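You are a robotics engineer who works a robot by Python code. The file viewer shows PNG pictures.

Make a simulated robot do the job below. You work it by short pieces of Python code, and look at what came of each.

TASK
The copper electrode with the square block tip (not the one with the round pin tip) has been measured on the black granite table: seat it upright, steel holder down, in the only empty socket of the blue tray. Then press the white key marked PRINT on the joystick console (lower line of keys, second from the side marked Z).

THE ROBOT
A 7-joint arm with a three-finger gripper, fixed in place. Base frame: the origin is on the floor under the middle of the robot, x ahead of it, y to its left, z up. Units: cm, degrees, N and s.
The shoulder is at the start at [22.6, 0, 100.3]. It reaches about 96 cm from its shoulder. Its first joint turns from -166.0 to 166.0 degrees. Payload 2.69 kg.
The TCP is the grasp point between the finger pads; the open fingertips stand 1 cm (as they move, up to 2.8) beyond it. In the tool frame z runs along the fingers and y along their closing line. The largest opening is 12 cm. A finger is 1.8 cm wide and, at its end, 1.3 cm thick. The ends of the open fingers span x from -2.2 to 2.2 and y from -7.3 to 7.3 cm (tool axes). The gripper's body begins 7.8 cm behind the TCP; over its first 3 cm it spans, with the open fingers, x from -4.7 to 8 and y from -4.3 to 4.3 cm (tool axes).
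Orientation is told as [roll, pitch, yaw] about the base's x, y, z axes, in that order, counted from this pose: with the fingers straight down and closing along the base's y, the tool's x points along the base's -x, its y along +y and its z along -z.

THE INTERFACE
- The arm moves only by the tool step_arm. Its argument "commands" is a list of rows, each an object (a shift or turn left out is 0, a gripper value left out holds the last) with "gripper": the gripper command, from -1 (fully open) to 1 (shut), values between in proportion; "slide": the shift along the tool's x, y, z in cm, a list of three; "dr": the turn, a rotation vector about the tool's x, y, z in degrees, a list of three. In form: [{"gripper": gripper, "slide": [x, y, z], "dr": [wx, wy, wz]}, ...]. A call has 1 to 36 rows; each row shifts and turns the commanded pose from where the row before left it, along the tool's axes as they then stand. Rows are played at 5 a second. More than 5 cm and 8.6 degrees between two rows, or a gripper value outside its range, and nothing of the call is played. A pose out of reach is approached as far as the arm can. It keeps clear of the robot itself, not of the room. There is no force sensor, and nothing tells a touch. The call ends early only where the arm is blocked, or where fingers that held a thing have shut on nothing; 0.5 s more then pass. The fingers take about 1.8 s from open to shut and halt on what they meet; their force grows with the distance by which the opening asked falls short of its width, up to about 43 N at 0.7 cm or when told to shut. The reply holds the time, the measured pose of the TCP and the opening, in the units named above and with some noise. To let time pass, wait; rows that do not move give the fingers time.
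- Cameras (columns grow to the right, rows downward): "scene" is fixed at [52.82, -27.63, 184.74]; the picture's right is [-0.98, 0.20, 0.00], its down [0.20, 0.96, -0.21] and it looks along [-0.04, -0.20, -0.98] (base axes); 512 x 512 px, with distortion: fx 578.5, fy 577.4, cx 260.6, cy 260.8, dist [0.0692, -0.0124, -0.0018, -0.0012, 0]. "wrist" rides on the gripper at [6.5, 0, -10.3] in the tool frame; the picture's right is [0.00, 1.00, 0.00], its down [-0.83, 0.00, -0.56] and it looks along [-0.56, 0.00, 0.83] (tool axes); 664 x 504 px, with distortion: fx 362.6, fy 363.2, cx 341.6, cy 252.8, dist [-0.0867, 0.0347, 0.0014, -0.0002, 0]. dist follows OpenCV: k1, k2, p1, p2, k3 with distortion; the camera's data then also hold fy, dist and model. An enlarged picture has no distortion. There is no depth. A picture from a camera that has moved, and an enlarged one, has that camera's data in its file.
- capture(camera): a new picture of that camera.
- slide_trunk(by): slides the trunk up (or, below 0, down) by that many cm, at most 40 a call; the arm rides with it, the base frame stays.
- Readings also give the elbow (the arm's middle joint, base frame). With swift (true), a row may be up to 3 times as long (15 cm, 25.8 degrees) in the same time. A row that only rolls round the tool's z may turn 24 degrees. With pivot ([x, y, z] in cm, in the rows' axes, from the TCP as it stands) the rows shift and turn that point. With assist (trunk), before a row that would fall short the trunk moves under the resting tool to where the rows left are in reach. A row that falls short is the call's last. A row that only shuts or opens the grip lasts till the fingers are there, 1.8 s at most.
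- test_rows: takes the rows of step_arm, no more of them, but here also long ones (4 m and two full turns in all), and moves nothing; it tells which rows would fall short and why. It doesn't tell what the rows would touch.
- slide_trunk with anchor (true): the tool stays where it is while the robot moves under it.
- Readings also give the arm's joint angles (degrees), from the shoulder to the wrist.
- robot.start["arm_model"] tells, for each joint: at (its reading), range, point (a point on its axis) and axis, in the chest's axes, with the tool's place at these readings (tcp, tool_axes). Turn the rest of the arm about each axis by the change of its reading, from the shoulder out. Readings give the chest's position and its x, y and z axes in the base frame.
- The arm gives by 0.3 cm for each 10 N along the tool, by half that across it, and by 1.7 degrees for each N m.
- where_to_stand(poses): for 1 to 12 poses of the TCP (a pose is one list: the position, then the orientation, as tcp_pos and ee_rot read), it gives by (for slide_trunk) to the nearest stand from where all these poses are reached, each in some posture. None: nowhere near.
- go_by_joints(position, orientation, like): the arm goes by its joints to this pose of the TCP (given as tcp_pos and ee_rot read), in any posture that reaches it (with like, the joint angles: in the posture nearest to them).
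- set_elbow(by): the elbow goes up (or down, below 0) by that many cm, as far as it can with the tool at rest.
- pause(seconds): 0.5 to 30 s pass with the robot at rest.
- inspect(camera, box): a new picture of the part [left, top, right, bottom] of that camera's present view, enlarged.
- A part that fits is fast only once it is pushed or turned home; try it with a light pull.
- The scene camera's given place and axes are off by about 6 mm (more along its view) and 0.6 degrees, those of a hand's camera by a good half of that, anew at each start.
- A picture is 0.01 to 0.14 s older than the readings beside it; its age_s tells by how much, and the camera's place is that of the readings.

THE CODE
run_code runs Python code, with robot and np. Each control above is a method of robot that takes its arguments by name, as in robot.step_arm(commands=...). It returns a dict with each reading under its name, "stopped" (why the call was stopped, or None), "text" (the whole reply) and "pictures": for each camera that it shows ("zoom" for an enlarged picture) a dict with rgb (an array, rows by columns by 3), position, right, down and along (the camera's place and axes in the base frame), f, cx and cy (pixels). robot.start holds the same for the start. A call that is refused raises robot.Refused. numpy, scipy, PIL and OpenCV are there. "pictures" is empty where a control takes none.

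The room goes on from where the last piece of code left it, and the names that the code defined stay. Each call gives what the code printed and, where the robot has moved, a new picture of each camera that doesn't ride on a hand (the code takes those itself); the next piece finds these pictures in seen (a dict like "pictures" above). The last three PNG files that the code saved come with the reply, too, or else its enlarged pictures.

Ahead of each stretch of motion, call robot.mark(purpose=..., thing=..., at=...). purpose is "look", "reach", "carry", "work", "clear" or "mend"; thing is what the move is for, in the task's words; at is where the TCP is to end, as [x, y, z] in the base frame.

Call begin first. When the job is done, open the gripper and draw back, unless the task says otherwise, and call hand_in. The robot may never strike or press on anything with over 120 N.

Request:
begin()

```text
The code runs in /workdir/runs/start0.
clock: 0.0
tcp_pos: [54.04, 2.38, 108.99]
ee_rot: [0.1, -0.1, 0.1]
width: 11.99
joint angles: [59.4, 110.8, -48.2, 114.1, -50.4, 115.1, -108.2]
elbow: [41.46, -26.59, 115.1]
trunk travel left (down, up): [-58.0, 3.3]
chest position: [12.49, -0.09, 100.33]
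chest axes: [[1.0, 0.0002, 0.0], [-0.0002, 1.0, 0.0], [0.0, 0.0, 1.0]]
at 0 s; pictures: scene
```

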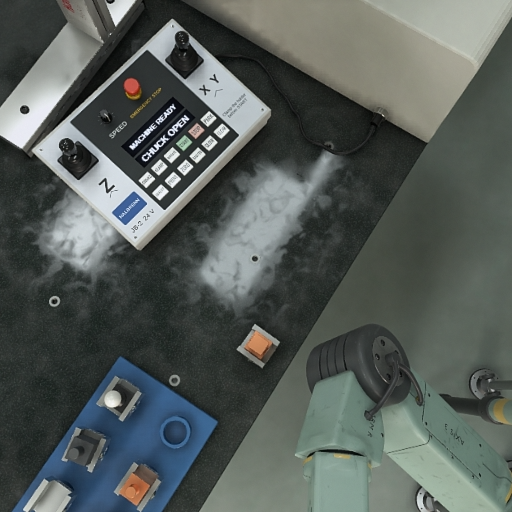

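```python
from PIL import Image
import cv2
print({k:v for k,v in robot.start.items() if k!='pictures'})
for k,p in robot.start['pictures'].items(): print(k,{a:b for a,b in p.items() if a!='rgb'})
def save(p,n): Image.fromarray(np.asarray(p['rgb']).astype(np.uint8)).save(n)
w=robot.capture(camera='wrist')
print(w['text'])
w0=w['pictures']['wrist']; save(w0,'w0.png'); print({a:b for a,b in w0.items() if a!='rgb'})
z1=robot.inspect(camera='scene',box=[215,300,300,385])['pictures']['zoom']; save(z1,'z1.png');print({a:b for a,b in z1.items() if a!='rgb'})
z2=robot.inspect(camera='scene',box=[20,340,220,512])['pictures']['zoom']; save(z2,'z2.png')
```

```text
{'stopped': None, 'text': 'clock: 0.0\ntcp_pos: [54.04, 2.38, 108.99]\nee_rot: [0.1, -0.1, 0.1]\nwidth: 11.99\njoint angles: [59.4, 110.8, -48.2, 114.1, -50.4, 115.1, -108.2]\nelbow: [41.46, -26.59, 115.1]\ntrunk travel left (down, up): [-58.0, 3.3]\nchest position: [12.49, -0.09, 100.33]\nchest axes: [[1.0, 0.0002, 0.0], [-0.0002, 1.0, 0.0], [0.0, 0.0, 1.0]]', 'clock': 0.0, 'tcp_pos': [54.04, 2.38, 108.99], 'ee_rot': [0.1, -0.1, 0.1], 'width': 11.99, 'joint angles': [59.4, 110.8, -48.2, 114.1, -50.4, 115.1, -108.2], 'elbow': [41.46, -26.59, 115.1], 'trunk travel left (down, up)': [-58.0, 3.3], 'chest position': [12.49, -0.09, 100.33], 'chest axes': [[1.0, 0.0002, 0.0], [-0.0002, 1.0, 0.0], [0.0, 0.0, 1.0]], 'arm_model': {'at': [59.41, 110.77, -48.16, 114.13, -50.41, 115.1, -108.19], 'range': [[-164.0, 164.0], [-66.0, 124.0], [-147.0, 147.0], [2.0, 147.0], [-164.0, 164.0], [-115.0, 115.0], [-172.0, 172.0]], 'point': [[10.0, 0.0, 10.0], [10.0, 0.0, 0.0], [15.14, -8.69, 3.83], [28.97, -26.92, 14.97], [34.49, -18.75, 21.89], [41.37, 2.32, 32.28], [41.38, 2.32, 25.28]], 'axis': [[0.0, 0.0, -1.0], [-0.8608, -0.5089, 0.0], [0.4758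, -0.8049, 0.3546], [-0.7086, -0.112, 0.6966], [0.281, 0.8609, 0.4242], [-0.9504, 0.3111, -0.0019], [0.0018, -0.0005, -1.0]], 'slides': [False, False, False, False, False, False, False], 'tcp': [41.41, 2.31, 8.74], 'tool_axes': [[-1.0, -0.001, -0.0018], [-0.001, 1.0, -0.0005], [0.0018, -0.0005, -1.0]]}}
scene {'position': array([ 52.82, -27.63, 184.74]), 'right': array([-0.9791,  0.2035,  0.    ]), 'down': array([ 0.199 ,  0.9575, -0.2088]), 'along': array([-0.0425, -0.2045, -0.978 ]), 'f': 578.5, 'cx': 260.6, 'cy': 260.8, 'fy': 577.4, 'dist': array([ 0.0692, -0.0124, -0.0018, -0.0012,  0.    ]), 'model': 'radial', 'age_s': 0.079}
wrist {'position': array([ 47.64,   2.34, 119.27]), 'right': array([-5.5e-03,  1.0e+00,  4.0e-04]), 'down': array([0.8297, 0.0043, 0.5582]), 'along': array([ 0.5582,  0.0034, -0.8297]), 'f': 362.6, 'cx': 341.6, 'cy': 252.8, 'fy': 363.2, 'dist': array([-0.0867,  0.0347,  0.0014, -0.0002,  0.    ]), 'model': 'radial', 'age_s': 0.072}
taken
{'position': array([ 47.64,   2.34, 119.27]), 'right': array([-5.5e-03,  1.0e+00,  4.0e-04]), 'down': array([0.8297, 0.0043, 0.5582]), 'along': array([ 0.5582,  0.0034, -0.8297]), 'f': 362.6, 'cx': 341.6, 'cy': 252.8, 'fy': 363.2, 'dist': array([-0.0867,  0.0347,  0.0014, -0.0002,  0.    ]), 'model': 'radial', 'age_s': 0.072}
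{'position': array([ 52.82, -27.63, 184.74]), 'right': array([-0.9791,  0.2035,  0.    ]), 'down': array([ 0.199 ,  0.9575, -0.2088]), 'along': array([-0.0425, -0.2045, -0.978 ]), 'f': 3486.0, 'cx': 274.5, 'cy': -236.6, 'age_s': 0.079}
at 0 s; pictures: w0.png, z1.png, z2.png
```

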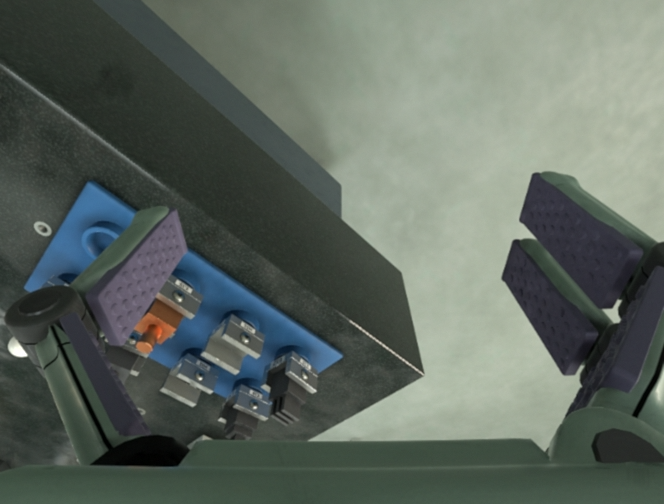

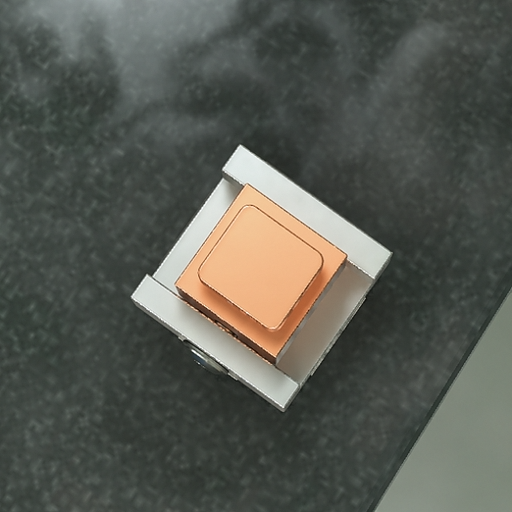

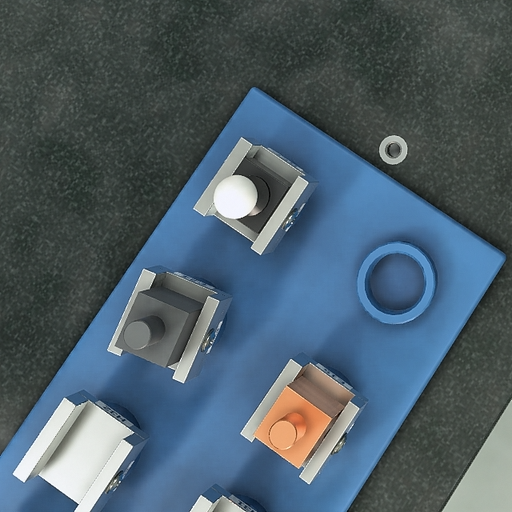

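```python
s0=robot.start['pictures']['scene']
z3=robot.inspect(camera='scene',box=[125,100,245,220])['pictures']['zoom']; save(z3,'z3.png')
z4=robot.inspect(camera='wrist',box=[10,165,190,345])['pictures']['zoom']; save(z4,'z4.png')
z5=robot.inspect(camera='wrist',box=[120,260,350,450])['pictures']['zoom']; save(z5,'z5.png')
for z in (z3,z4,z5): print(z['rgb'].shape,{a:b for a,b in z.items() if a!='rgb'})
```

```text
(512, 512, 3) {'position': array([ 52.82, -27.63, 184.74]), 'right': array([-0.9791,  0.2035,  0.    ]), 'down': array([ 0.199 ,  0.9575, -0.2088]), 'along': array([-0.0425, -0.2045, -0.978 ]), 'f': 2479.8, 'cx': 578.1, 'cy': 685.9, 'age_s': 0.079}
(504, 664, 3) {'position': array([ 47.64,   2.34, 119.27]), 'right': array([-5.5e-03,  1.0e+00,  4.0e-04]), 'down': array([0.8297, 0.0043, 0.5582]), 'along': array([ 0.5582,  0.0034, -0.8297]), 'f': 965.5, 'cx': 968.2, 'cy': 247.5, 'age_s': 0.072}
(504, 664, 3) {'position': array([ 47.64,   2.34, 119.27]), 'right': array([-5.5e-03,  1.0e+00,  4.0e-04]), 'down': array([0.8297, 0.0043, 0.5582]), 'along': array([ 0.5582,  0.0034, -0.8297]), 'f': 922.9, 'cx': 615.5, 'cy': -18.4, 'age_s': 0.072}
at 0 s; pictures: z3.png, z4.png, z5.png
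```

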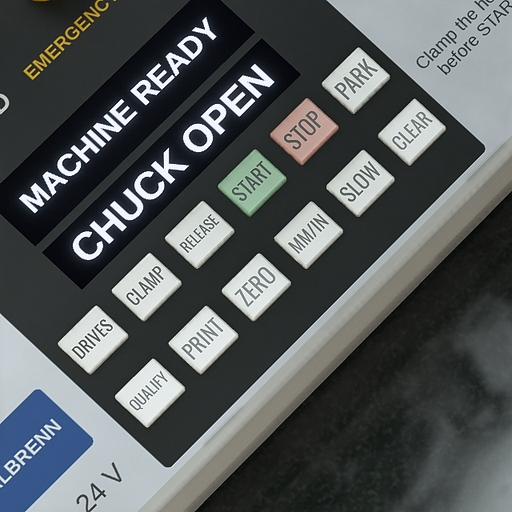

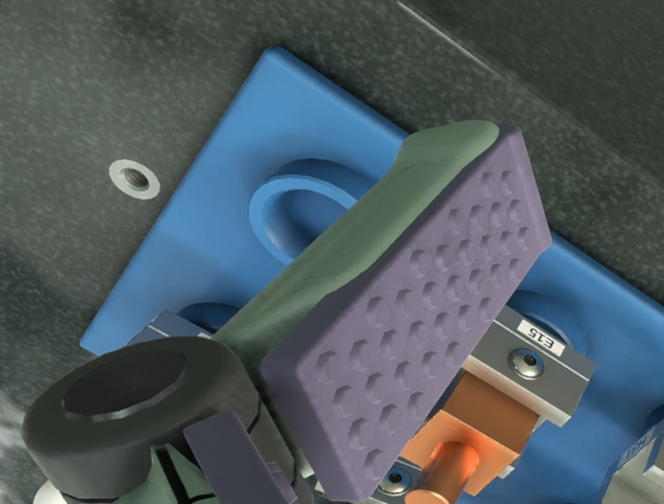

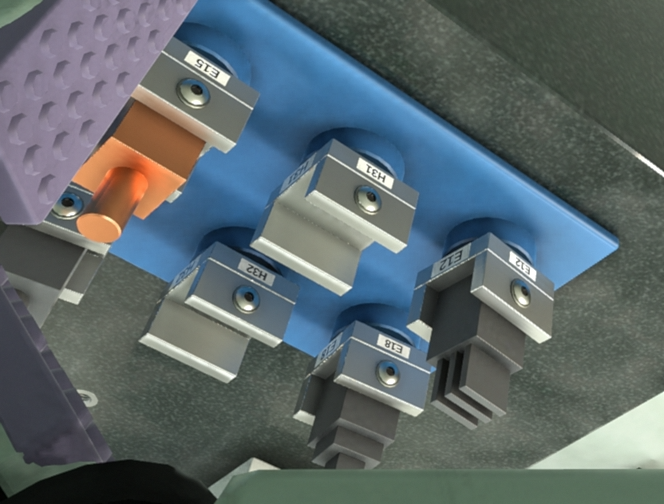

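```python
np.set_printoptions(precision=2,suppress=True)
def ray(p,uv):
    fx=p['f'];fy=p.get('fy',fx)
    if 'dist' in p:
        K=np.array([[fx,0,p['cx']],[0,fy,p['cy']],[0,0,1.]])
        x,y=cv2.undistortPoints(np.array([[uv]],float),K,np.array(p['dist'],float))[0,0]
    else: x,y=(uv[0]-p['cx'])/fx,(uv[1]-p['cy'])/fy
    d=np.array(p['right'])*x+np.array(p['down'])*y+np.array(p['along'])
    return np.array(p['position'],float),d/np.linalg.norm(d)
def onz(p,uv,z):
    o,d=ray(p,uv); return o+d*(z-o[2])/d[2]
def tri(*obs):
    A=np.zeros((3,3));b=np.zeros(3);rs=[ray(p,uv) for p,uv in obs]
    for o,d in rs:
        M=np.eye(3)-np.outer(d,d);A+=M;b+=M@o
    X=np.linalg.solve(A,b)
    return X,[round(float(np.linalg.norm(np.cross(X-o,d))),2) for o,d in rs]
def proj(p,X):
    X=np.atleast_2d(X)-np.array(p['position'])
    c=np.stack([X@p['right'],X@p['down'],X@p['along']],1)
    fx=p['f'];fy=p.get('fy',fx)
    K=np.array([[fx,0,p['cx']],[0,fy,p['cy']],[0,0,1.]])
    return cv2.projectPoints(c,np.zeros(3),np.zeros(3),K,np.array(p.get('dist',np.zeros(5)),float))[0][:,0]
print('insert',tri((z2,(393.5,150)),(z4,(134.5,179))))
print('tray c1',tri((z2,(506,255)),(z4,(272,47))))
print('tray c2',tri((z2,(254,87)),(z4,(81,343))))
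print('pin top',tri((z2,(283,435)),(z5,(99,228))))
print('screw',tri((z2,(341,443)),(z5,(193,92))))
```

```text
insert (array([ 66.98, -31.14,  85.51]), [0.23, 0.23])
tray c1 (array([ 61.14, -23.19,  85.79]), [0.31, 0.31])
tray c2 (array([ 75.06, -36.9 ,  86.1 ]), [0.22, 0.22])
pin top (array([ 74.14, -16.65,  96.07]), [0.17, 0.17])
screw (array([ 72.2 , -14.81,  90.63]), [0.23, 0.23])
at 0 s; pictures: none, as the robot has not moved
```

```python
for z in (91,93,95):
    c=[onz(z1,uv,z) for uv in [(241,145),(392,253),(283,408),(131,298)]]
    print(z,np.array(c),np.mean(c,0),[np.linalg.norm(c[i]-c[(i+1)%4]).round(2) for i in range(4)],[np.degrees(np.arctan2(*(c[(i+1)%4]-c[i])[[1,0]])).round(1) for i in range(4)])
c=[onz(z1,uv,94) for uv in [(247,184),(348,257),(276,358),(175,286)]];print(np.mean(c,0),[np.linalg.norm(c[i]-c[(i+1)%4]).round(2) for i in range(4)])
print('tip',onz(z1,(261,267),96))
print('socket',onz(z2,(397,284),87.3),onz(z2,(358,284),87.3),onz(z2,(436,284),87.3),onz(z2,(368,284),87.3),onz(z2,(426,284),87.3))
for z in (88,90,92): print('print',onz(z3,(203,339),z), onz(z3,(149,391),z))
z6=robot.inspect(camera='scene',box=[135,390,220,475])['pictures']['zoom']; save(z6,'z6.png')
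z7=robot.inspect(camera='scene',box=[0,0,290,290])['pictures']['zoom']; save(z7,'z7.png')
```

```text
91 [[ 51.76 -37.15  91.  ]
 [ 48.39 -33.51  91.  ]
 [ 52.07 -30.12  91.  ]
 [ 55.45 -33.76  91.  ]] [ 51.92 -33.63  91.  ] [np.float64(4.96), np.float64(5.0), np.float64(4.97), np.float64(5.01)] [np.float64(132.7), np.float64(42.7), np.float64(-47.2), np.float64(-137.4)]
93 [[ 51.78 -36.95  93.  ]
 [ 48.49 -33.38  93.  ]
 [ 52.09 -30.06  93.  ]
 [ 55.39 -33.63  93.  ]] [ 51.94 -33.5   93.  ] [np.float64(4.85), np.float64(4.9), np.float64(4.86), np.float64(4.9)] [np.float64(132.7), np.float64(42.7), np.float64(-47.2), np.float64(-137.4)]
95 [[ 51.81 -36.74  95.  ]
 [ 48.58 -33.26  95.  ]
 [ 52.11 -30.01  95.  ]
 [ 55.34 -33.5   95.  ]] [ 51.96 -33.38  95.  ] [np.float64(4.75), np.float64(4.79), np.float64(4.75), np.float64(4.8)] [np.float64(132.7), np.float64(42.7), np.float64(-47.2), np.float64(-137.4)]
[ 51.93 -33.55  94.  ] [np.float64(3.22), np.float64(3.18), np.float64(3.18), np.float64(3.21)]
tip [ 51.94 -33.52  96.  ]
socket [ 67.72 -23.04  87.3 ] [ 70.11 -23.54  87.3 ] [ 65.34 -22.55  87.3 ] [ 69.5  -23.41  87.3 ] [ 65.95 -22.68  87.3 ]
print [ 60.75 -65.28  88.  ] [ 63.3  -63.52  88.  ]
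print [ 60.58 -64.5   90.  ] [ 63.08 -62.77  90.  ]
print [ 60.42 -63.72  92.  ] [ 62.87 -62.03  92.  ]
at 0 s; pictures: z6.png, z7.png
```

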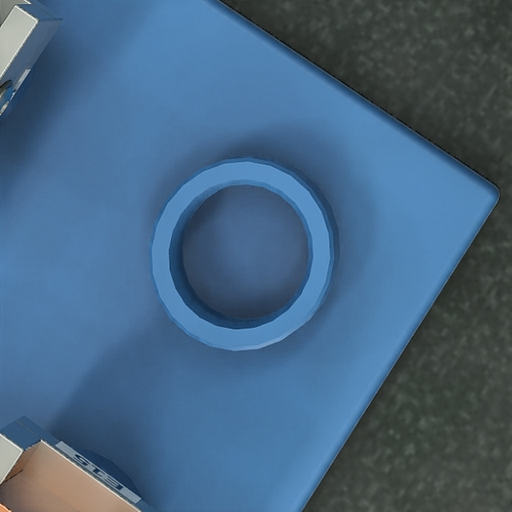

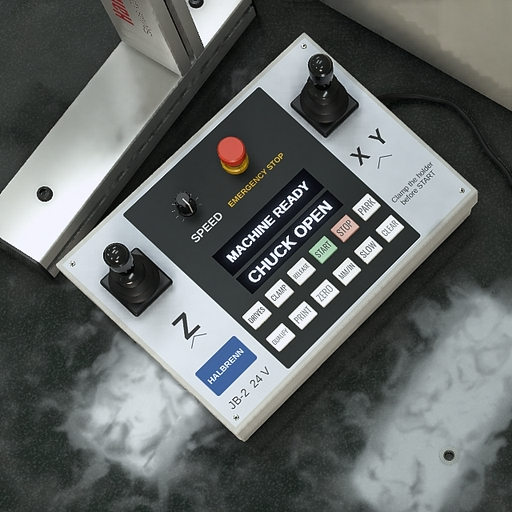

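```python
from scipy.spatial.transform import Rotation as Ro, Slerp
R0=np.diag([-1.,1,-1])
def Rof(e): return Ro.from_euler('xyz',e,degrees=True).as_matrix()@R0
def eof(R): return Ro.from_matrix(R@R0).as_euler('xyz',degrees=True)
z8=robot.inspect(camera='wrist',box=[185,300,295,384])['pictures']['zoom']; save(z8,'z8.png')
z9=robot.inspect(camera='wrist',box=[110,270,225,357])['pictures']['zoom']; save(z9,'z9.png')
for ps in ([[51.9,-33.6,90,0,0,-47.3],[51.9,-33.6,104,0,0,-47.3]],[[67.7,-23,90,0,0,-44.6],[67.7,-23,100,0,0,-44.6]],[[67.7,-23,90,0,0,45.4],[67.7,-23,104,0,0,45.4]],[[56.7,-59,91,0,0,35],[56.7,-59,102,0,0,35]],[[51.9,-33.6,90,0,0,42.7],[51.9,-33.6,104,0,0,42.7]]):
    print(ps,robot.where_to_stand(poses=ps)['text'])
```

```text
[[51.9, -33.6, 90, 0, 0, -47.3], [51.9, -33.6, 104, 0, 0, -47.3]] by: 0.0
[[67.7, -23, 90, 0, 0, -44.6], [67.7, -23, 100, 0, 0, -44.6]] by: 0.0
[[67.7, -23, 90, 0, 0, 45.4], [67.7, -23, 104, 0, 0, 45.4]] by: 0.0
[[56.7, -59, 91, 0, 0, 35], [56.7, -59, 102, 0, 0, 35]] by: None
[[51.9, -33.6, 90, 0, 0, 42.7], [51.9, -33.6, 104, 0, 0, 42.7]] by: 0.0
at 0 s; pictures: scene, z8.png, z9.png
```

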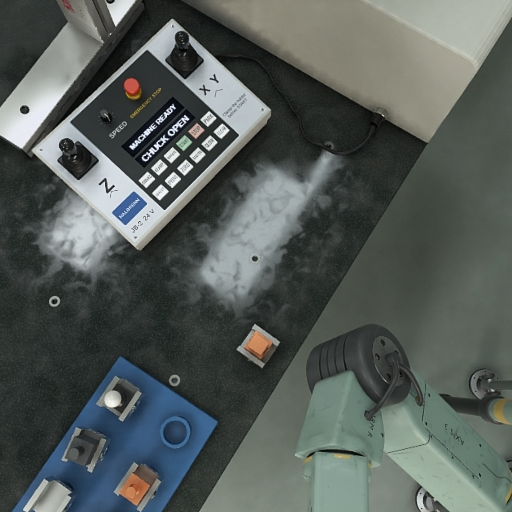

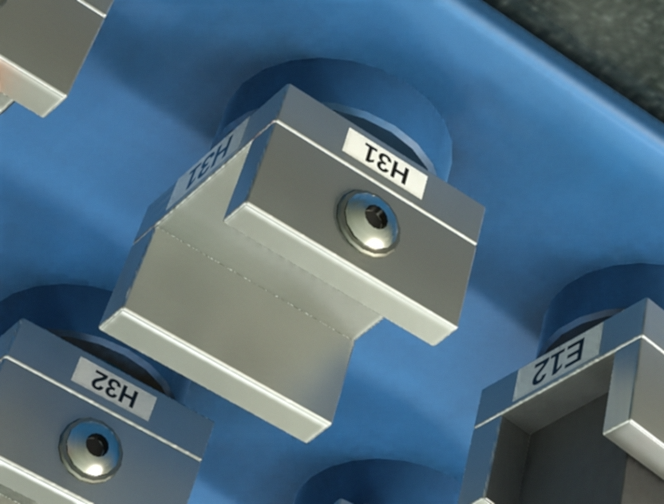

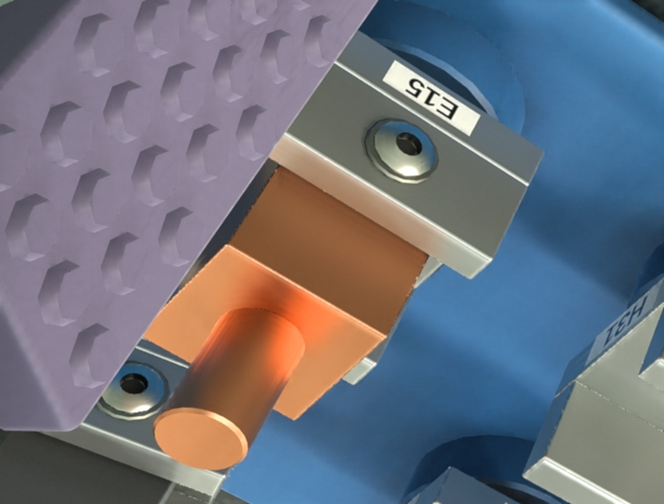

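```python
z10=robot.inspect(camera='scene',box=[95,430,177,512])['pictures']['zoom']; save(z10,'z10.png')
# H31: top face corners
for z in (91,91.5,92,92.5):
    a=onz(z8,(243,203),z);b=onz(z8,(458,327),z);c=onz(z8,(310,442),z);d=onz(z8,(99,329),z)
    print(z,a,[np.linalg.norm(u-v).round(2) for u,v in ((a,b),(b,c),(c,d),(d,a))])
    def zat(p,uv,P):
        o,dd=ray(p,uv);t=((P-o)[:2]@dd[:2])/(dd[:2]@dd[:2]);return (o+t*dd)[2]
    print('  ',zat(z8,(278,120),a),zat(z8,(290,84),a),zat(z8,(477,243),b),zat(z8,(486,207),b))
```

```text
91 [ 77.7  -10.66  91.  ] [np.float64(5.08), np.float64(5.06), np.float64(5.08), np.float64(5.04)]
   88.745391799315 87.72506286125511 88.79754118473707 87.78966405174474
91.5 [ 77.17 -10.43  91.5 ] [np.float64(4.99), np.float64(4.97), np.float64(4.99), np.float64(4.95)]
   89.28526813820224 88.28298534336946 89.33649517863986 88.34644395885927
92 [ 76.64 -10.2   92.  ] [np.float64(4.9), np.float64(4.88), np.float64(4.9), np.float64(4.86)]
   89.82514447708948 88.8409078254838 89.87544917254262 88.90322386597379
92.5 [76.11 -9.97 92.5 ] [np.float64(4.81), np.float64(4.79), np.float64(4.81), np.float64(4.77)]
   90.36502081597673 89.39883030759813 90.41440316644541 89.46000377308832
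at 0 s; pictures: z10.png
```

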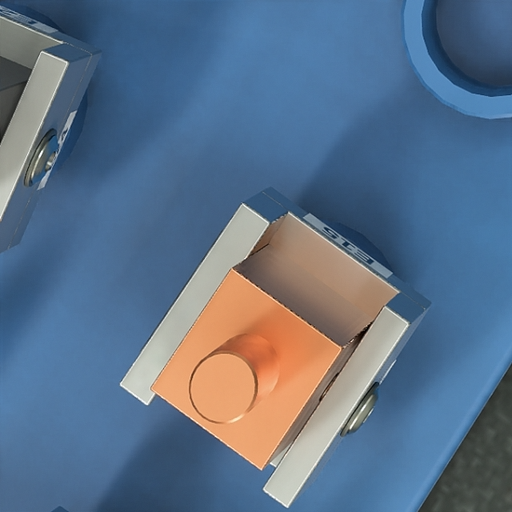

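```python
from scipy.interpolate import PchipInterpolator
state={'p':np.array(robot.start['tcp_pos']),'R':Rof(robot.start['ee_rot'])}
def upd(r):
    state['p']=np.array(r['tcp_pos']);state['R']=Rof(r['ee_rot']);state['r']=r
    print(r['text'], '\nstopped:',r['stopped'])
def rows_from(poses,p=None,R=None,grips=None):
    p=state['p'] if p is None else p;R=state['R'] if R is None else R;rows=[]
    for i,(q,S) in enumerate(poses):
        row={'slide':[float(x) for x in R.T@(q-p)],'dr':[float(x) for x in np.degrees(Ro.from_matrix(R.T@S).as_rotvec())]}
        if grips is not None: row['gripper']=float(grips[i])
        rows.append(row);p,R=q,S
    return rows
def bez(P,t):
    P=[np.array(x,float) for x in P]
    while len(P)>1: P=[(1-t)*a+t*b for a,b in zip(P[:-1],P[1:])]
    return P[0]
def path(ctrl,Rend,n,rspan=(0,1),p=None,R=None):
    p=state['p'] if p is None else p;R=state['R'] if R is None else R
    P=[p]+list(ctrl);tt=np.linspace(0,1,400);pts=np.array([bez(P,t) for t in tt])
    L=np.r_[0,np.cumsum(np.linalg.norm(np.diff(pts,axis=0),axis=1))]+tt*1e-9
    sl=Slerp([0,1],Ro.from_matrix([R,Rend]));out=[]
    for i in range(1,n+1):
        u=i/n;s=0.5-0.5*np.cos(np.pi*u)
        v=np.clip((u-rspan[0])/(rspan[1]-rspan[0]),0,1);sr=0.5-0.5*np.cos(np.pi*v)
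        out.append((bez(P,np.interp(s*L[-1],L,tt)),sl([sr]).as_matrix()[0]))
    return out
def mx(rows): return max(np.linalg.norm(r['slide']) for r in rows),max(np.linalg.norm(r['dr']) for r in rows)
A=np.array
route=[(A([52.7,-21.5,104.5]),Rof([0,0,-47.3])),(A([51.9,-33.6,99]),Rof([0,0,-47.3])),(A([51.9,-33.6,90.2]),Rof([0,0,-47.3])),(A([51.9,-33.6,96]),Rof([0,0,-47.3])),(A([67.7,-23,96]),Rof([0,0,-44.6])),(A([67.7,-23,90.5]),Rof([0,0,-44.6])),(A([67.7,-23,101]),Rof([0,0,-44.6])),(A([64,-58,100]),Rof([12,-22,-55])),(A([65,-60,92]),Rof([12,-22,-55]))]
print(Rof([12,-22,-55]))
print(robot.test_rows(commands=rows_from(route))['text'])
```

```text
[[-0.53  0.76  0.38]
 [ 0.76  0.62 -0.18]
 [-0.37  0.19 -0.91]]
every row is in reach
at 0 s; pictures: scene
```

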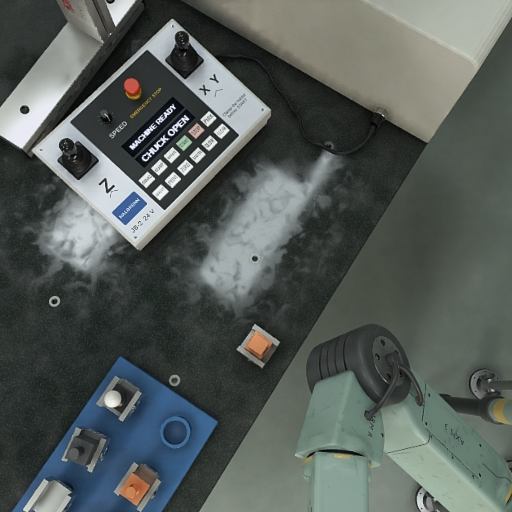

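```python
zk=robot.inspect(camera='scene',box=[130,135,215,220])['pictures']['zoom']
robot.mark(purpose='reach',thing='copper electrode with the square block tip',at=[51.9,-33.6,90.2])
rows=rows_from(path([A([52.3,-24,103.5])],Rof([0,0,-47.3]),12));print(mx(rows))
upd(robot.step_arm(commands=rows))
w1=robot.capture(camera='wrist')['pictures']['wrist'];save(w1,'w1.png')
u,v=proj(w1,A([51.9,-33.6,90]))[0];print(u,v)
e1=robot.inspect(camera='wrist',box=[int(u-105),int(v-80),int(u+105),int(v+80)])['pictures']['zoom'];save(e1,'e1.png')
```

```text
(np.float64(3.49422989028931), np.float64(6.134048388351875))
clock: 2.9
tcp_pos: [52.41, -24.0, 103.61]
ee_rot: [-0.1, 0.0, -47.1]
width: 11.99
joint angles: [100.0, 110.2, -60.7, 110.7, -59.3, 108.1, -111.8]
elbow: [19.73, -33.19, 114.1]
joints allow a turn about the tool's z of: [10.0, -60.0]
trunk travel left (down, up): [-58.0, 3.3]
chest position: [12.49, -0.09, 100.34]
chest axes: [[1.0, 0.0, 0.0], [0.0, 1.0, 0.0], [0.0, 0.0, 1.0]] 
stopped: None
248.40844128971992 221.65841125165727
at 3 s; pictures: scene, w1.png, e1.png
```

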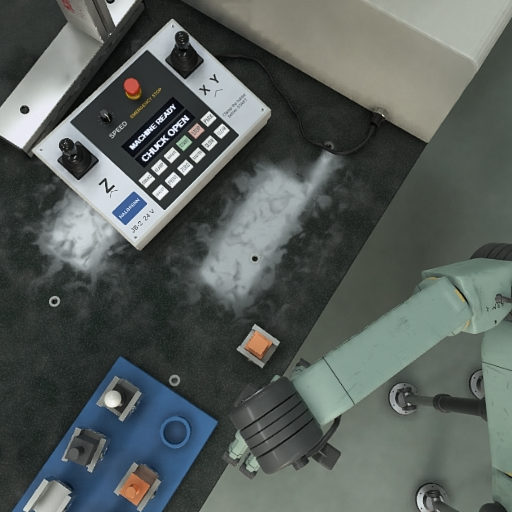

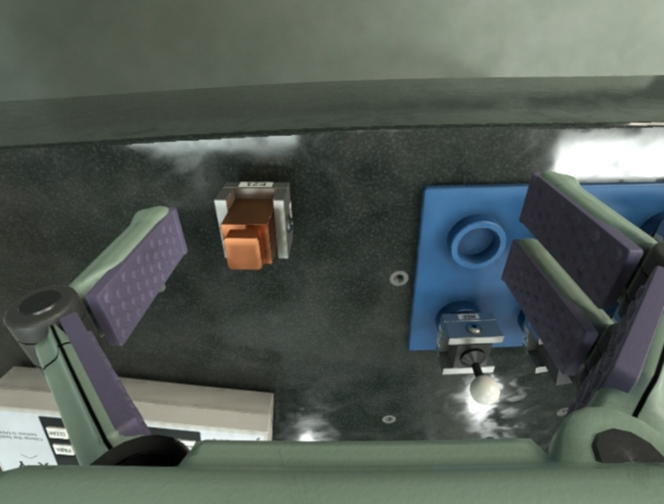

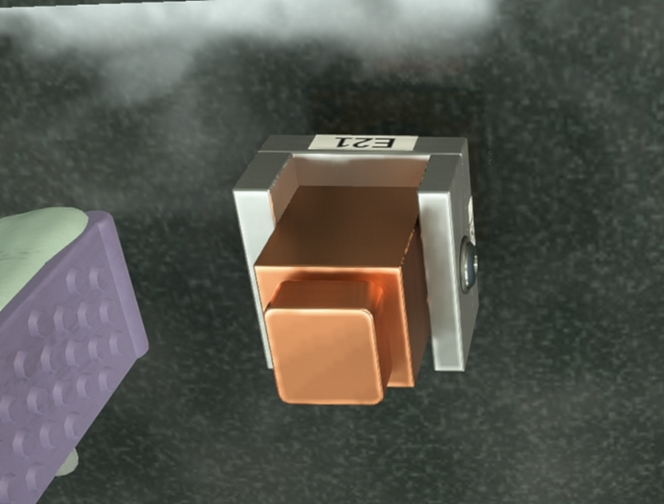

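```python
r1=state['r']
e2=robot.inspect(camera='wrist',box=[380,175,530,295])['pictures']['zoom'];save(e2,'e2.png')
e3=robot.inspect(camera='wrist',box=[360,300,540,440])['pictures']['zoom'];save(e3,'e3.png')
e4=robot.inspect(camera='wrist',box=[0,300,290,504])['pictures']['zoom'];save(e4,'e4.png')
for a,b in zip([(241,145),(392,253),(283,408),(131,298)],[(268,367),(233,190),(449,192),(464,371)]): print(tri((z1,a),(e1,b)))
print(tri((z1,(261,267)),(e1,(325,358))))
```

```text
(array([ 52.01, -37.1 ,  90.75]), [0.27, 0.27])
(array([ 48.68, -33.48,  90.69]), [0.3, 0.3])
(array([ 52.3 , -30.01,  91.04]), [0.25, 0.25])
(array([ 55.65, -33.64,  91.03]), [0.23, 0.23])
(array([ 52.18, -33.57,  93.99]), [0.27, 0.27])
at 3 s; pictures: e2.png, e3.png, e4.png
```

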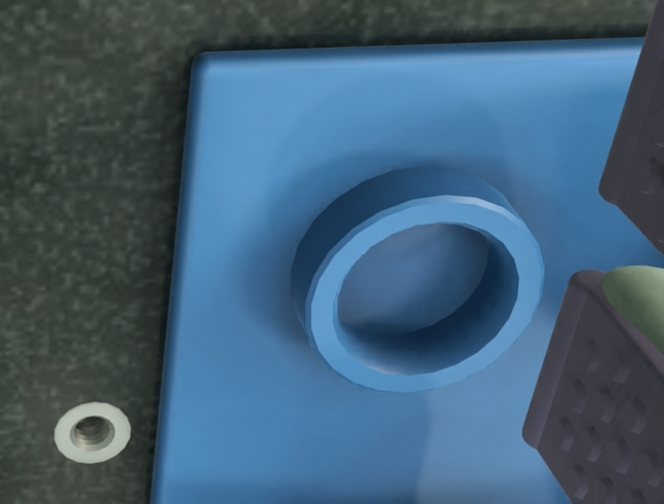

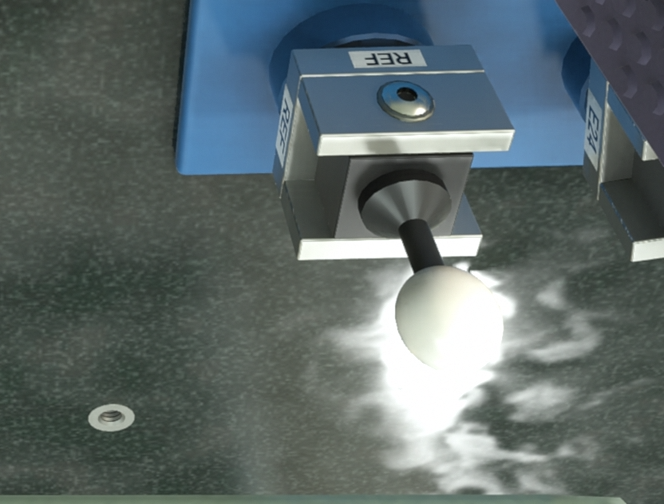

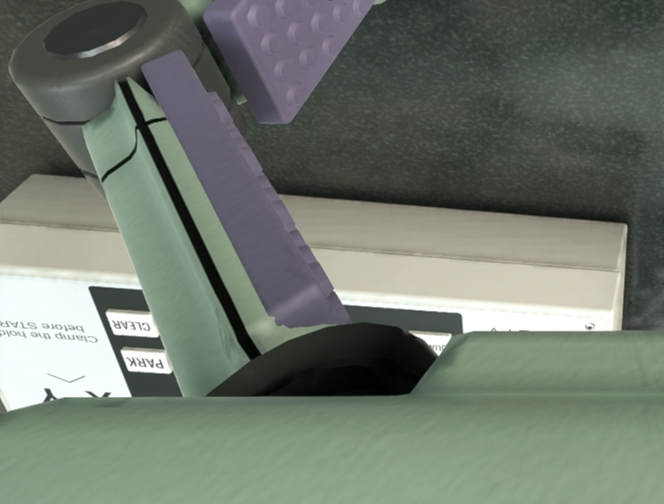

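```python
from scipy.optimize import least_squares
from scipy.ndimage import map_coordinates, gaussian_filter
def fitring(p,c,r,z,sign=0,span=0.25,ang=None):
    img=gaussian_filter(np.asarray(p['rgb'],float),(1.2,1.2,0));pts=[]
    for a in (np.linspace(0,2*np.pi,90,endpoint=False) if ang is None else ang):
        rr=np.linspace(r-span,r+span,61);X=np.stack([c[0]+rr*np.cos(a),c[1]+rr*np.sin(a),rr*0+z],1);uv=proj(p,X)
        v=np.stack([map_coordinates(img[...,k],[uv[:,1],uv[:,0]],order=1) for k in range(3)],1)
        g=np.gradient(v,axis=0);g=np.linalg.norm(g,axis=1) if sign==0 else sign*g.sum(1)
        pts.append(X[np.argmax(g)])
    pts=np.array(pts)
    s=least_squares(lambda q:np.linalg.norm(pts[:,:2]-q[:2],axis=1)-q[2],[c[0],c[1],r],loss='cauchy',f_scale=0.02)
    return s.x,np.median(abs(s.fun))
def circ3(p,uvs,z):
    pts=np.array([onz(p,uv,z) for uv in uvs])
    return least_squares(lambda q:np.linalg.norm(pts[:,:2]-q[:2],axis=1)-q[2],[*pts.mean(0)[:2],2]).x
ringuv={}
for nm,p,outer,inner in (('z6',z6,[(152,258),(243,163),(334,257),(243,350)],[(169,258),(243,181),(315,257),(243,331)]),('e2',e2,[(311,310),(460,195),(541,265),(400,391)],[(332,305),(455,213),(520,270),(402,375)])):
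    for uvs in (outer,inner):
        q=circ3(p,uvs,87.8);f,e=fitring(p,q[:2],q[2],87.8,span=0.1);print(nm,q,f,e)
        if uvs is outer: ringuv[nm]=tuple(proj(p,A([*q[:2],87.8]))[0])
print(tri((z6,ringuv['z6']),(e2,ringuv['e2'])))
```

```text
z6 [ 67.69 -23.1    2.41] [ 67.73 -23.12   2.41] 0.016120933590922704
z6 [ 67.71 -23.11   1.93] [ 67.75 -23.17   1.92] 0.005070575729063109
e2 [ 68.06 -23.22   2.38] [ 68.04 -23.23   2.4 ] 0.01663195466042522
e2 [ 68.06 -23.21   1.96] [ 68.09 -23.25   1.9 ] 0.012071649921751582
(array([ 67.59, -23.13,  88.4 ]), [0.01, 0.01])
at 3 s; pictures: none, as the robot has not moved
```

```python
zi=robot.inspect(camera='scene',box=[12,260,97,345])['pictures']['zoom'];save(zi,'zi.png')
g=np.asarray(zi['rgb'],float).mean(2);m=np.zeros_like(g,bool);m[200:300,200:310]=g[200:300,200:310]>120
cn=max(cv2.findContours(m.astype(np.uint8),cv2.RETR_EXTERNAL,cv2.CHAIN_APPROX_NONE)[0],key=len);insB=cv2.fitEllipse(cn)[0];print(insB)
OBS={'insA':[(z2,(393.5,150)),(z4,(134.5,179)),(e2,(92.5,432.5))],
'insB':[(zi,insB),(e3,(111,417.5))],
'h0':[(z1,(241,145)),(e1,(268,367))],'h1':[(z1,(392,253)),(e1,(233,190))],'h2':[(z1,(283,408)),(e1,(449,192))],'h3':[(z1,(131,298)),(e1,(464,371))],
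'tip':[(z1,(261,267)),(e1,(325,358))],
'ring':[(z6,tuple(proj(z6,A([67.73,-23.12,87.8]))[0])),(e2,tuple(proj(e2,A([68.06,-23.23,87.8]))[0]))],
'c2':[(z2,(254,87)),(z4,(81,343)),(e3,(178,173))],
'pin':[(z10,(223,388)),(z9,(200,439))],'e15':[(z10,(288,507)),(z9,(493,259))],
'e15b':[(z10,(343,348)),(z9,(227,245))],'e15c':[(z10,(263,469)),(z9,(387,336))],
'r0':[(z2,(309,181)),(e3,(320,134))],'r1':[(z2,(261,254)),(e3,(515,130))],'r2':[(z2,(242,138)),(e3,(297,259))],'r3':[(z2,(193,208)),(e3,(478,255))],
'ball':[(z2,(235,196)),(e3,(449,318))]}
def isscene(p): return p['position'][2]>170
def corr(p,q):
    M=np.stack([p['right'],p['down'],p['along']],1)
    d=q[:6] if isscene(p) else q[6:12]
    M2=M@Ro.from_rotvec(np.radians(d[3:])).as_matrix()
    o=dict(p);o['position']=np.array(p['position'])+M@d[:3];o['right'],o['down'],o['along']=M2.T
    return o
def BA(OBS,extra=None):
    names=list(OBS);X0=np.array([tri(*OBS[n])[0] for n in names])
    def res(x):
        q=x[:12];X=dict(zip(names,x[12:].reshape(-1,3)));r=list(q/np.array([.4,.4,.7,.4,.4,.4,.22,.22,.35,.22,.22,.22]))
        for n in names:
            for p,uv in OBS[n]:
                c=corr(p,q);dist=np.linalg.norm(X[n]-c['position'])
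                r+=list((proj(c,X[n])[0]-uv)/p['f']*((X[n]-c['position'])@c['along'])/0.06)
        for grp in (['insA','insB'],['h0','h1','h2','h3'],['r0','r1','r2','r3','e15']):
            zz=np.array([X[n][2] for n in grp]);r+=list((zz-zz.mean())/0.03)
        if extra: r+=extra(X)
        return np.array(r)
    s=least_squares(res,np.r_[np.zeros(12),X0.ravel()],loss='soft_l1')
    return s.x[:12],dict(zip(names,s.x[12:].reshape(-1,3))),s
Q,X,s=BA(OBS);print(Q,np.abs(s.fun).max())
for n in X: print(n,X[n])
H=np.array([X['h%d'%i] for i in range(4)]);print(H.mean(0),[np.linalg.norm(H[i]-H[(i+1)%4]).round(2) for i in range(4)],[np.degrees(np.arctan2(*(H[(i+1)%4]-H[i])[[1,0]])).round(1) for i in range(4)])
```

```text
(253.42669677734375, 247.39932250976562)
[-0.19  0.16 -0.05  0.08 -0.15  0.28 -0.07 -0.02 -0.04  0.08  0.   -0.06] 0.7120514920801696
insA [ 67.32 -31.41  85.24]
insB [ 85.08 -48.94  85.24]
h0 [ 52.23 -37.28  90.42]
h1 [ 48.87 -33.6   90.43]
h2 [ 52.57 -30.2   90.42]
h3 [ 55.96 -33.89  90.43]
tip [ 52.42 -33.74  93.62]
ring [ 68.36 -23.27  87.27]
c2 [ 75.44 -37.23  85.84]
pin [ 74.64 -16.89  95.76]
e15 [ 74.69 -13.35  91.15]
e15b [ 72.33 -16.87  93.28]
e15c [ 74.64 -14.6   93.25]
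r0 [ 71.85 -30.37  91.14]
r1 [ 75.4  -26.75  91.14]
r2 [ 75.44 -33.83  91.15]
r3 [ 79.02 -30.27  91.14]
ball [ 75.48 -30.32  94.87]
[ 52.41 -33.74  90.43] [np.float64(4.98), np.float64(5.02), np.float64(5.02), np.float64(5.03)] [np.float64(132.4), np.float64(42.6), np.float64(-47.4), np.float64(-137.8)]
at 3 s; pictures: zi.png
```

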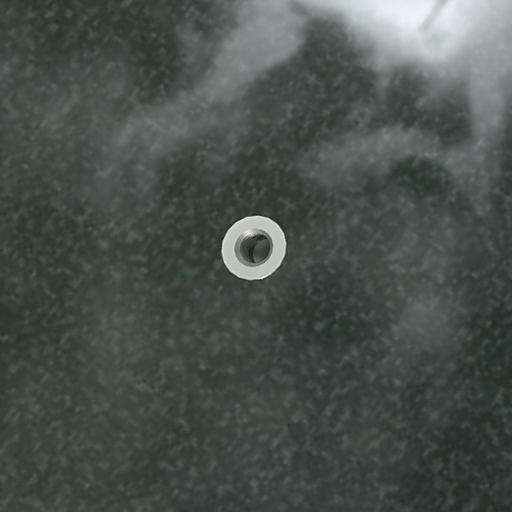

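```python
E=A([52.41,-33.74,0]);Zv=A([0,0,1.])
robot.mark(purpose='reach',thing='copper electrode with the square block tip',at=[52.41,-33.74,89.8])
n=8
rows=rows_from(path([E+102*Zv,E+97*Zv],Rof([0,0,-47.5]),n),grips=np.linspace(-1,-0.35,n+1)[1:]);print(mx(rows))
upd(robot.step_arm(commands=rows))
w2=robot.capture(camera='wrist')['pictures']['wrist'];save(w2,'w2.png')
u,v=proj(w2,E+90.4*Zv)[0];print(u,v)
f1=robot.inspect(camera='wrist',box=[int(u-132),int(v-90),int(u+132),int(v+110)])['pictures']['zoom'];save(f1,'f1.png')
print(proj(corr(f1,Q),H))
```

```text
(np.float64(2.4449990252921334), np.float64(0.07889220121647021))
clock: 5.0
tcp_pos: [52.21, -33.78, 96.9]
ee_rot: [0.1, 0.1, -47.9]
width: 8.12
joint angles: [104.3, 105.6, -71.2, 105.1, -69.3, 103.4, -126.3]
elbow: [17.13, -34.08, 110.86]
joints allow a turn about the tool's z of: [50.0, -50.0]
trunk travel left (down, up): [-58.0, 3.3]
chest position: [12.77, -0.03, 100.26]
chest axes: [[1.0, 0.0, 0.0001], [0.0, 1.0, 0.0], [-0.0001, 0.0, 1.0]] 
stopped: None
344.4944091695007 172.70978936064836
[[218.97 348.16]
 [200.76 108.97]
 [472.99 107.75]
 [452.51 348.81]]
at 5 s; pictures: scene, w2.png, f1.png
```

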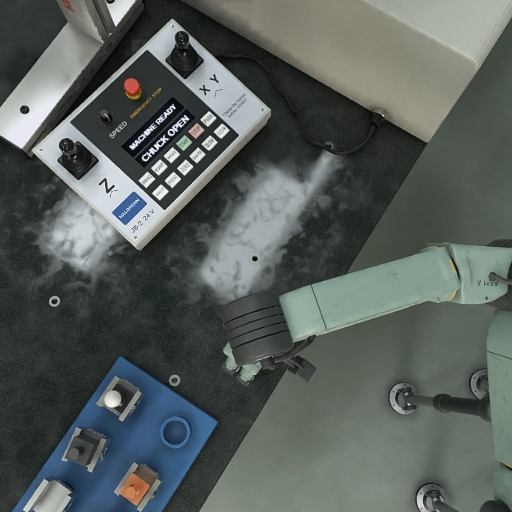

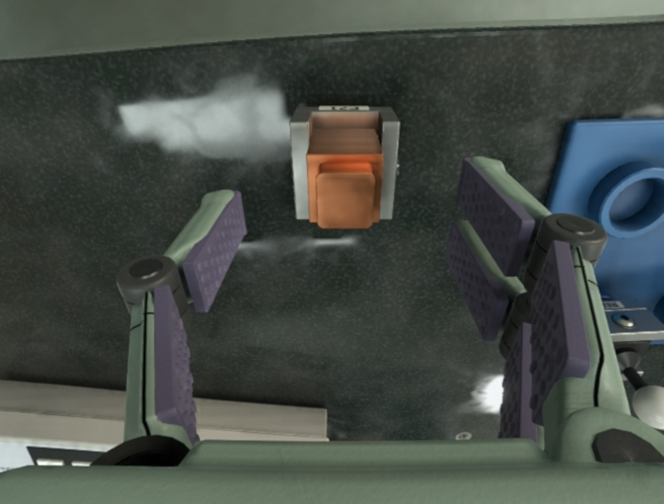

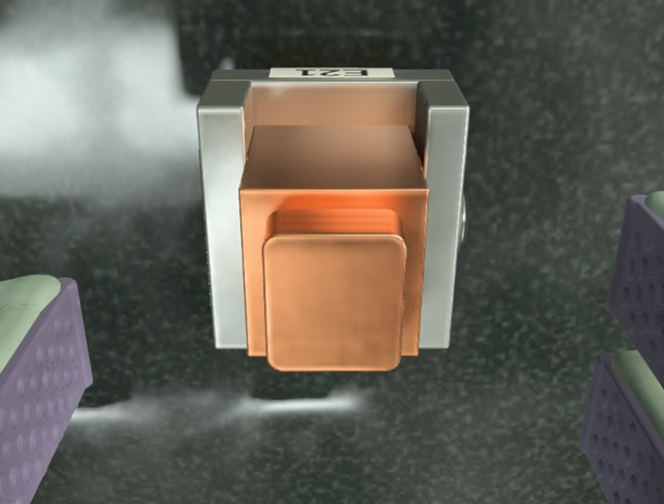

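```python
r2=state['r']
for n_,uv in zip(['h0','h1','h2','h3'],[(215,349),(197,107),(470,106),(450,349)]): OBS[n_].append((f1,uv))
f2=robot.inspect(camera='wrist',box=[110,170,280,320])['pictures']['zoom'];save(f2,'f2.png')
f3=robot.inspect(camera='wrist',box=[500,110,664,260])['pictures']['zoom'];save(f3,'f3.png')
Q,X,s=BA(OBS);print(Q,np.abs(s.fun).max())
H=np.array([X['h%d'%i] for i in range(4)]);print(H.mean(0),X['ring'],X['insA'],X['r0'])
def tool_on_y(p,r,uv,y):
    o,d=ray(corr(p,Q),uv);R=Rof(r['ee_rot']);o=R.T@(o-A(r['tcp_pos']));d=R.T@d;return o+d*(y-o[1])/d[1]
for uv in [(241,193),(247,232),(197,277),(205,310)]: print(tool_on_y(w2,r2,uv,-4.06))
for uv in [(464,158),(457,203),(453,222),(447,257)]: print(tool_on_y(w2,r2,uv,4.06))
for uv in [(177,210),(188,250),(104,303),(120,343)]: print(tool_on_y(w1,r1,uv,-6))
for uv in [(532,174),(519,220),(514,241),(502,277)]: print(tool_on_y(w1,r1,uv,6))
```

```text
[-0.23  0.12 -0.17  0.13 -0.13  0.38 -0.06  0.01  0.04  0.07 -0.1   0.03] 0.94524935083734
[ 52.42 -33.86  90.31] [ 68.42 -23.39  87.17] [ 67.37 -31.54  85.13] [ 71.92 -30.5   91.04]
[ 0.45 -4.06  2.86]
[-1.33 -4.06  2.83]
[ 0.32 -4.06 -2.45]
[-0.85 -4.06 -2.51]
[2.41 4.06 1.43]
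[0.8  4.06 1.3 ]
[0.01 4.06 1.34]
[-1.5   4.06  1.26]
[ 0.55 -6.    1.43]
[-1.22 -6.    1.46]
[ 0.49 -6.   -3.58]
[-0.86 -6.   -3.68]
[2.44 6.   0.34]
[0.82 6.   0.3 ]
[0.05 6.   0.21]
[-1.56  6.    0.26]
at 5 s; pictures: f2.png, f3.png
```

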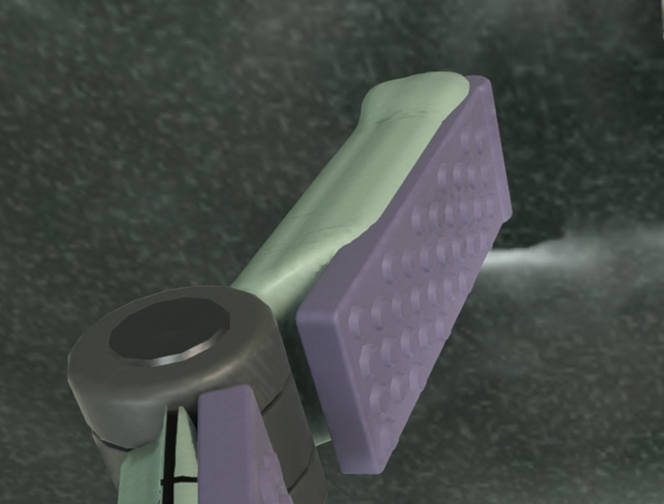

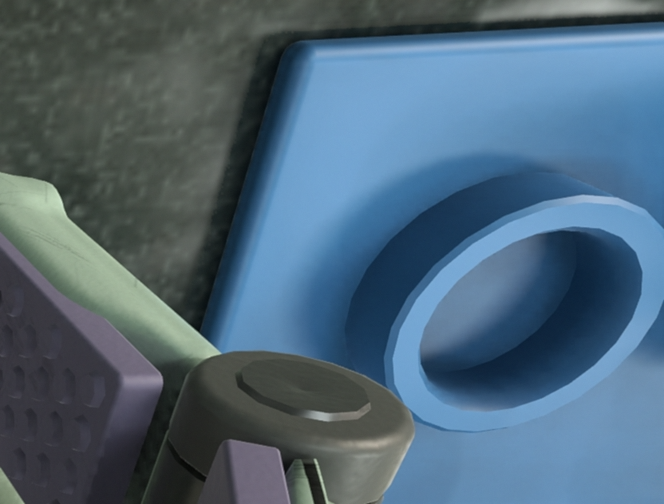

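```python
PADS=[(r1,11.99,[(e1,(108,211)),(e1,(149,351))],[None,(e2,(598,193)),(e2,(570,271)),(e2,(522,437))]),
      (r2,8.12,[(f1,(75,279)),(f1,(93,385))],[(f1,(631,195)),(f1,(607,306)),(f1,(599,353)),(f1,(580,443))])]
def BA(OBS,groups=(['insA','insB'],['h0','h1','h2','h3'],['r0','r1','r2','r3','e15'])):
    names=list(OBS);X0=np.array([tri(*OBS[n])[0] for n in names])
    keys=sorted({tuple(np.round(p['position'],0)) for n in names for p,_ in OBS[n] if not isscene(p)})
    nk=len(keys)
    def res(x):
        q=x[:12];pad=x[12:18];dp=x[18:18+6*nk].reshape(nk,6);X=dict(zip(names,x[18+6*nk:].reshape(-1,3)))
        r=list(q/np.array([.4,.4,.7,.4,.4,.4,.22,.22,.35,.22,.22,.22]))+list((dp/A([.04,.04,.04,.08,.08,.08])).ravel())
        for n in names:
            for p,uv in OBS[n]:
                qq=q.copy()
                if not isscene(p): qq[6:]+=dp[keys.index(tuple(np.round(p['position'],0)))]
                c=corr(p,qq)
                r+=list((proj(c,X[n])[0]-uv)/p['f']*((X[n]-c['position'])@c['along'])/0.04)
        for grp in groups:
            zz=np.array([X[n][2] for n in grp]);r+=list((zz-zz.mean())/0.03)
        hw,off,dy,dy2=pad[2:6]
        r+=[(pad[0]-0.95)/0.15,(hw-.85)/.1,(off-1.3)/.1,dy/.1,dy2/.05]
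        for k,(rd,wd,th,fi) in enumerate(PADS):
            R=Rof(rd['ee_rot']);t=A(rd['tcp_pos'])
            for ob,P in zip(th+fi,[(hw,-1),(-hw,-1),(off+hw,1),(off-hw,1),(-off+hw,1),(-off-hw,1)]):
                if ob is None: continue
                Xp=t+R@A([P[0],P[1]*(wd/2+dy)+dy2,pad[k]]);c=corr(ob[0],q)
                r+=list((proj(c,Xp)[0]-ob[1])/c['f']*13/0.05)
        return np.array(r)
    s=least_squares(res,np.r_[np.zeros(12),[1,2,.85,1.3,0,0],np.zeros(6*nk),X0.ravel()],loss='soft_l1')
    print('pads',s.x[12:18])
    return s.x[:12],dict(zip(names,s.x[18+6*nk:].reshape(-1,3))),s
c=corr(f3,Q);q=circ3(c,[(393,370),(470,431),(600,196),(640,340),(500,225),(560,405),(420,295)],87.17);print(q)
OBS['ring'].append((f3,tuple(proj(c,A([*q[:2],87.17]))[0])))
Q,X,s=BA(OBS);print(Q,np.abs(s.fun).max())
H=np.array([X['h%d'%i] for i in range(4)]);print(H.mean(0),X['ring'],X['insA'],X['r0'])
print([np.linalg.norm(H[i]-H[(i+1)%4]).round(2) for i in range(4)],[np.degrees(np.arctan2(*(H[(i+1)%4]-H[i])[[1,0]])).round(1) for i in range(4)])
```

```text
[ 68.4  -23.44   2.4 ]
pads [ 0.92  2.1   0.88  1.27 -0.03  0.01]
[-0.14  0.14 -0.06  0.26 -0.09  0.69 -0.28  0.02  0.22  0.13 -0.18  0.26] 1.7215912979066372
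[ 52.29 -34.06  90.18] [ 68.37 -23.69  86.98] [ 67.28 -31.84  84.92] [ 71.82 -30.82  90.86]
[np.float64(5.01), np.float64(5.03), np.float64(5.04), np.float64(5.05)] [np.float64(131.9), np.float64(42.2), np.float64(-47.8), np.float64(-138.1)]
at 5 s; pictures: none, as the robot has not moved
```

```python
G=A([52.29,-34.06,89.9])
robot.mark(purpose='reach',thing='copper electrode with the square block tip',at=G.tolist())
rows=rows_from(path([G+3.5*Zv,G],Rof([0,0,-47.9]),6),grips=np.linspace(-0.35,-0.15,7)[1:])
upd(robot.step_arm(commands=rows))
w3=robot.capture(camera='wrist')['pictures']['wrist'];save(w3,'w3.png');r3=state['r']
print(proj(corr(w3,Q),H))
```

```text
clock: 6.5
tcp_pos: [52.3, -34.03, 89.81]
ee_rot: [-0.1, -0.1, -48.0]
width: 6.87
joint angles: [105.3, 100.3, -77.2, 110.0, -75.9, 98.3, -125.1]
elbow: [16.77, -34.83, 107.27]
joints allow a turn about the tool's z of: [110.0, -40.0]
trunk travel left (down, up): [-58.0, 3.3]
chest position: [12.78, -0.03, 100.26]
chest axes: [[1.0, 0.0, 0.0], [0.0, 1.0, 0.0], [0.0, 0.0, 1.0]] 
stopped: None
[[283.39 304.67]
 [268.06 173.78]
 [442.06 173.39]
 [421.92 305.03]]
at 7 s; pictures: scene, w3.png
```

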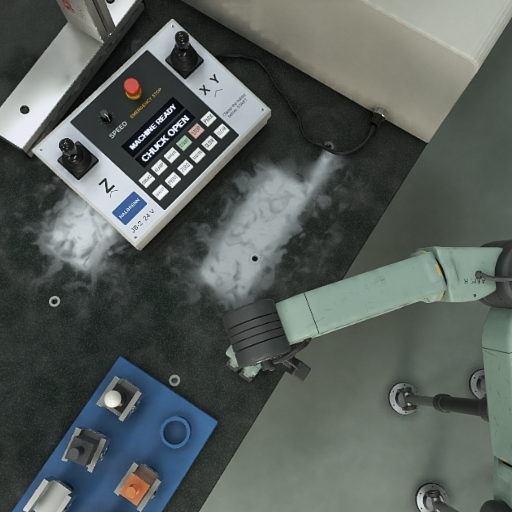

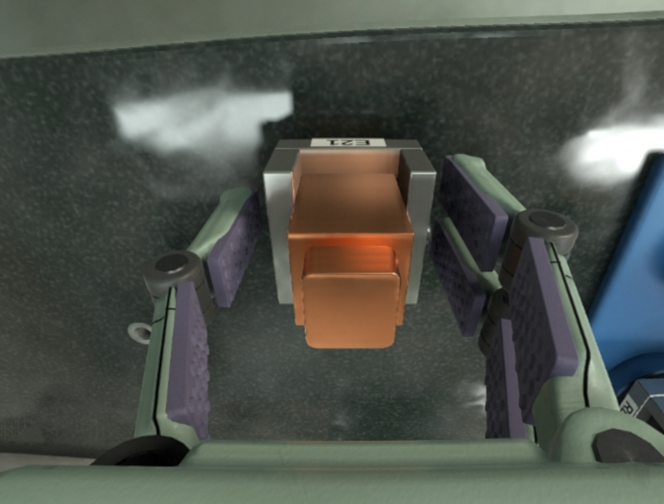

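```python
g0=robot.inspect(camera='wrist',box=[200,125,505,357])['pictures']['zoom'];save(g0,'g0.png')
upd(robot.step_arm(commands=[{'gripper':1}]))
w4=robot.capture(camera='wrist')['pictures']['wrist'];save(w4,'w4.png');r4=state['r']
g1=robot.inspect(camera='wrist',box=[200,125,505,357])['pictures']['zoom'];save(g1,'g1.png')
```

```text
clock: 7.7
tcp_pos: [52.28, -34.05, 89.84]
ee_rot: [-0.2, -0.1, -48.0]
width: 5.05
joint angles: [105.3, 100.4, -77.2, 110.0, -75.9, 98.3, -125.1]
elbow: [16.67, -34.71, 107.62]
joints allow a turn about the tool's z of: [110.0, -40.0]
trunk travel left (down, up): [-58.0, 3.3]
chest position: [12.78, -0.03, 100.26]
chest axes: [[1.0, 0.0, 0.0], [0.0, 1.0, 0.0], [0.0, 0.0, 1.0]] 
stopped: None
at 8 s; pictures: scene, g0.png, w4.png, g1.png
```

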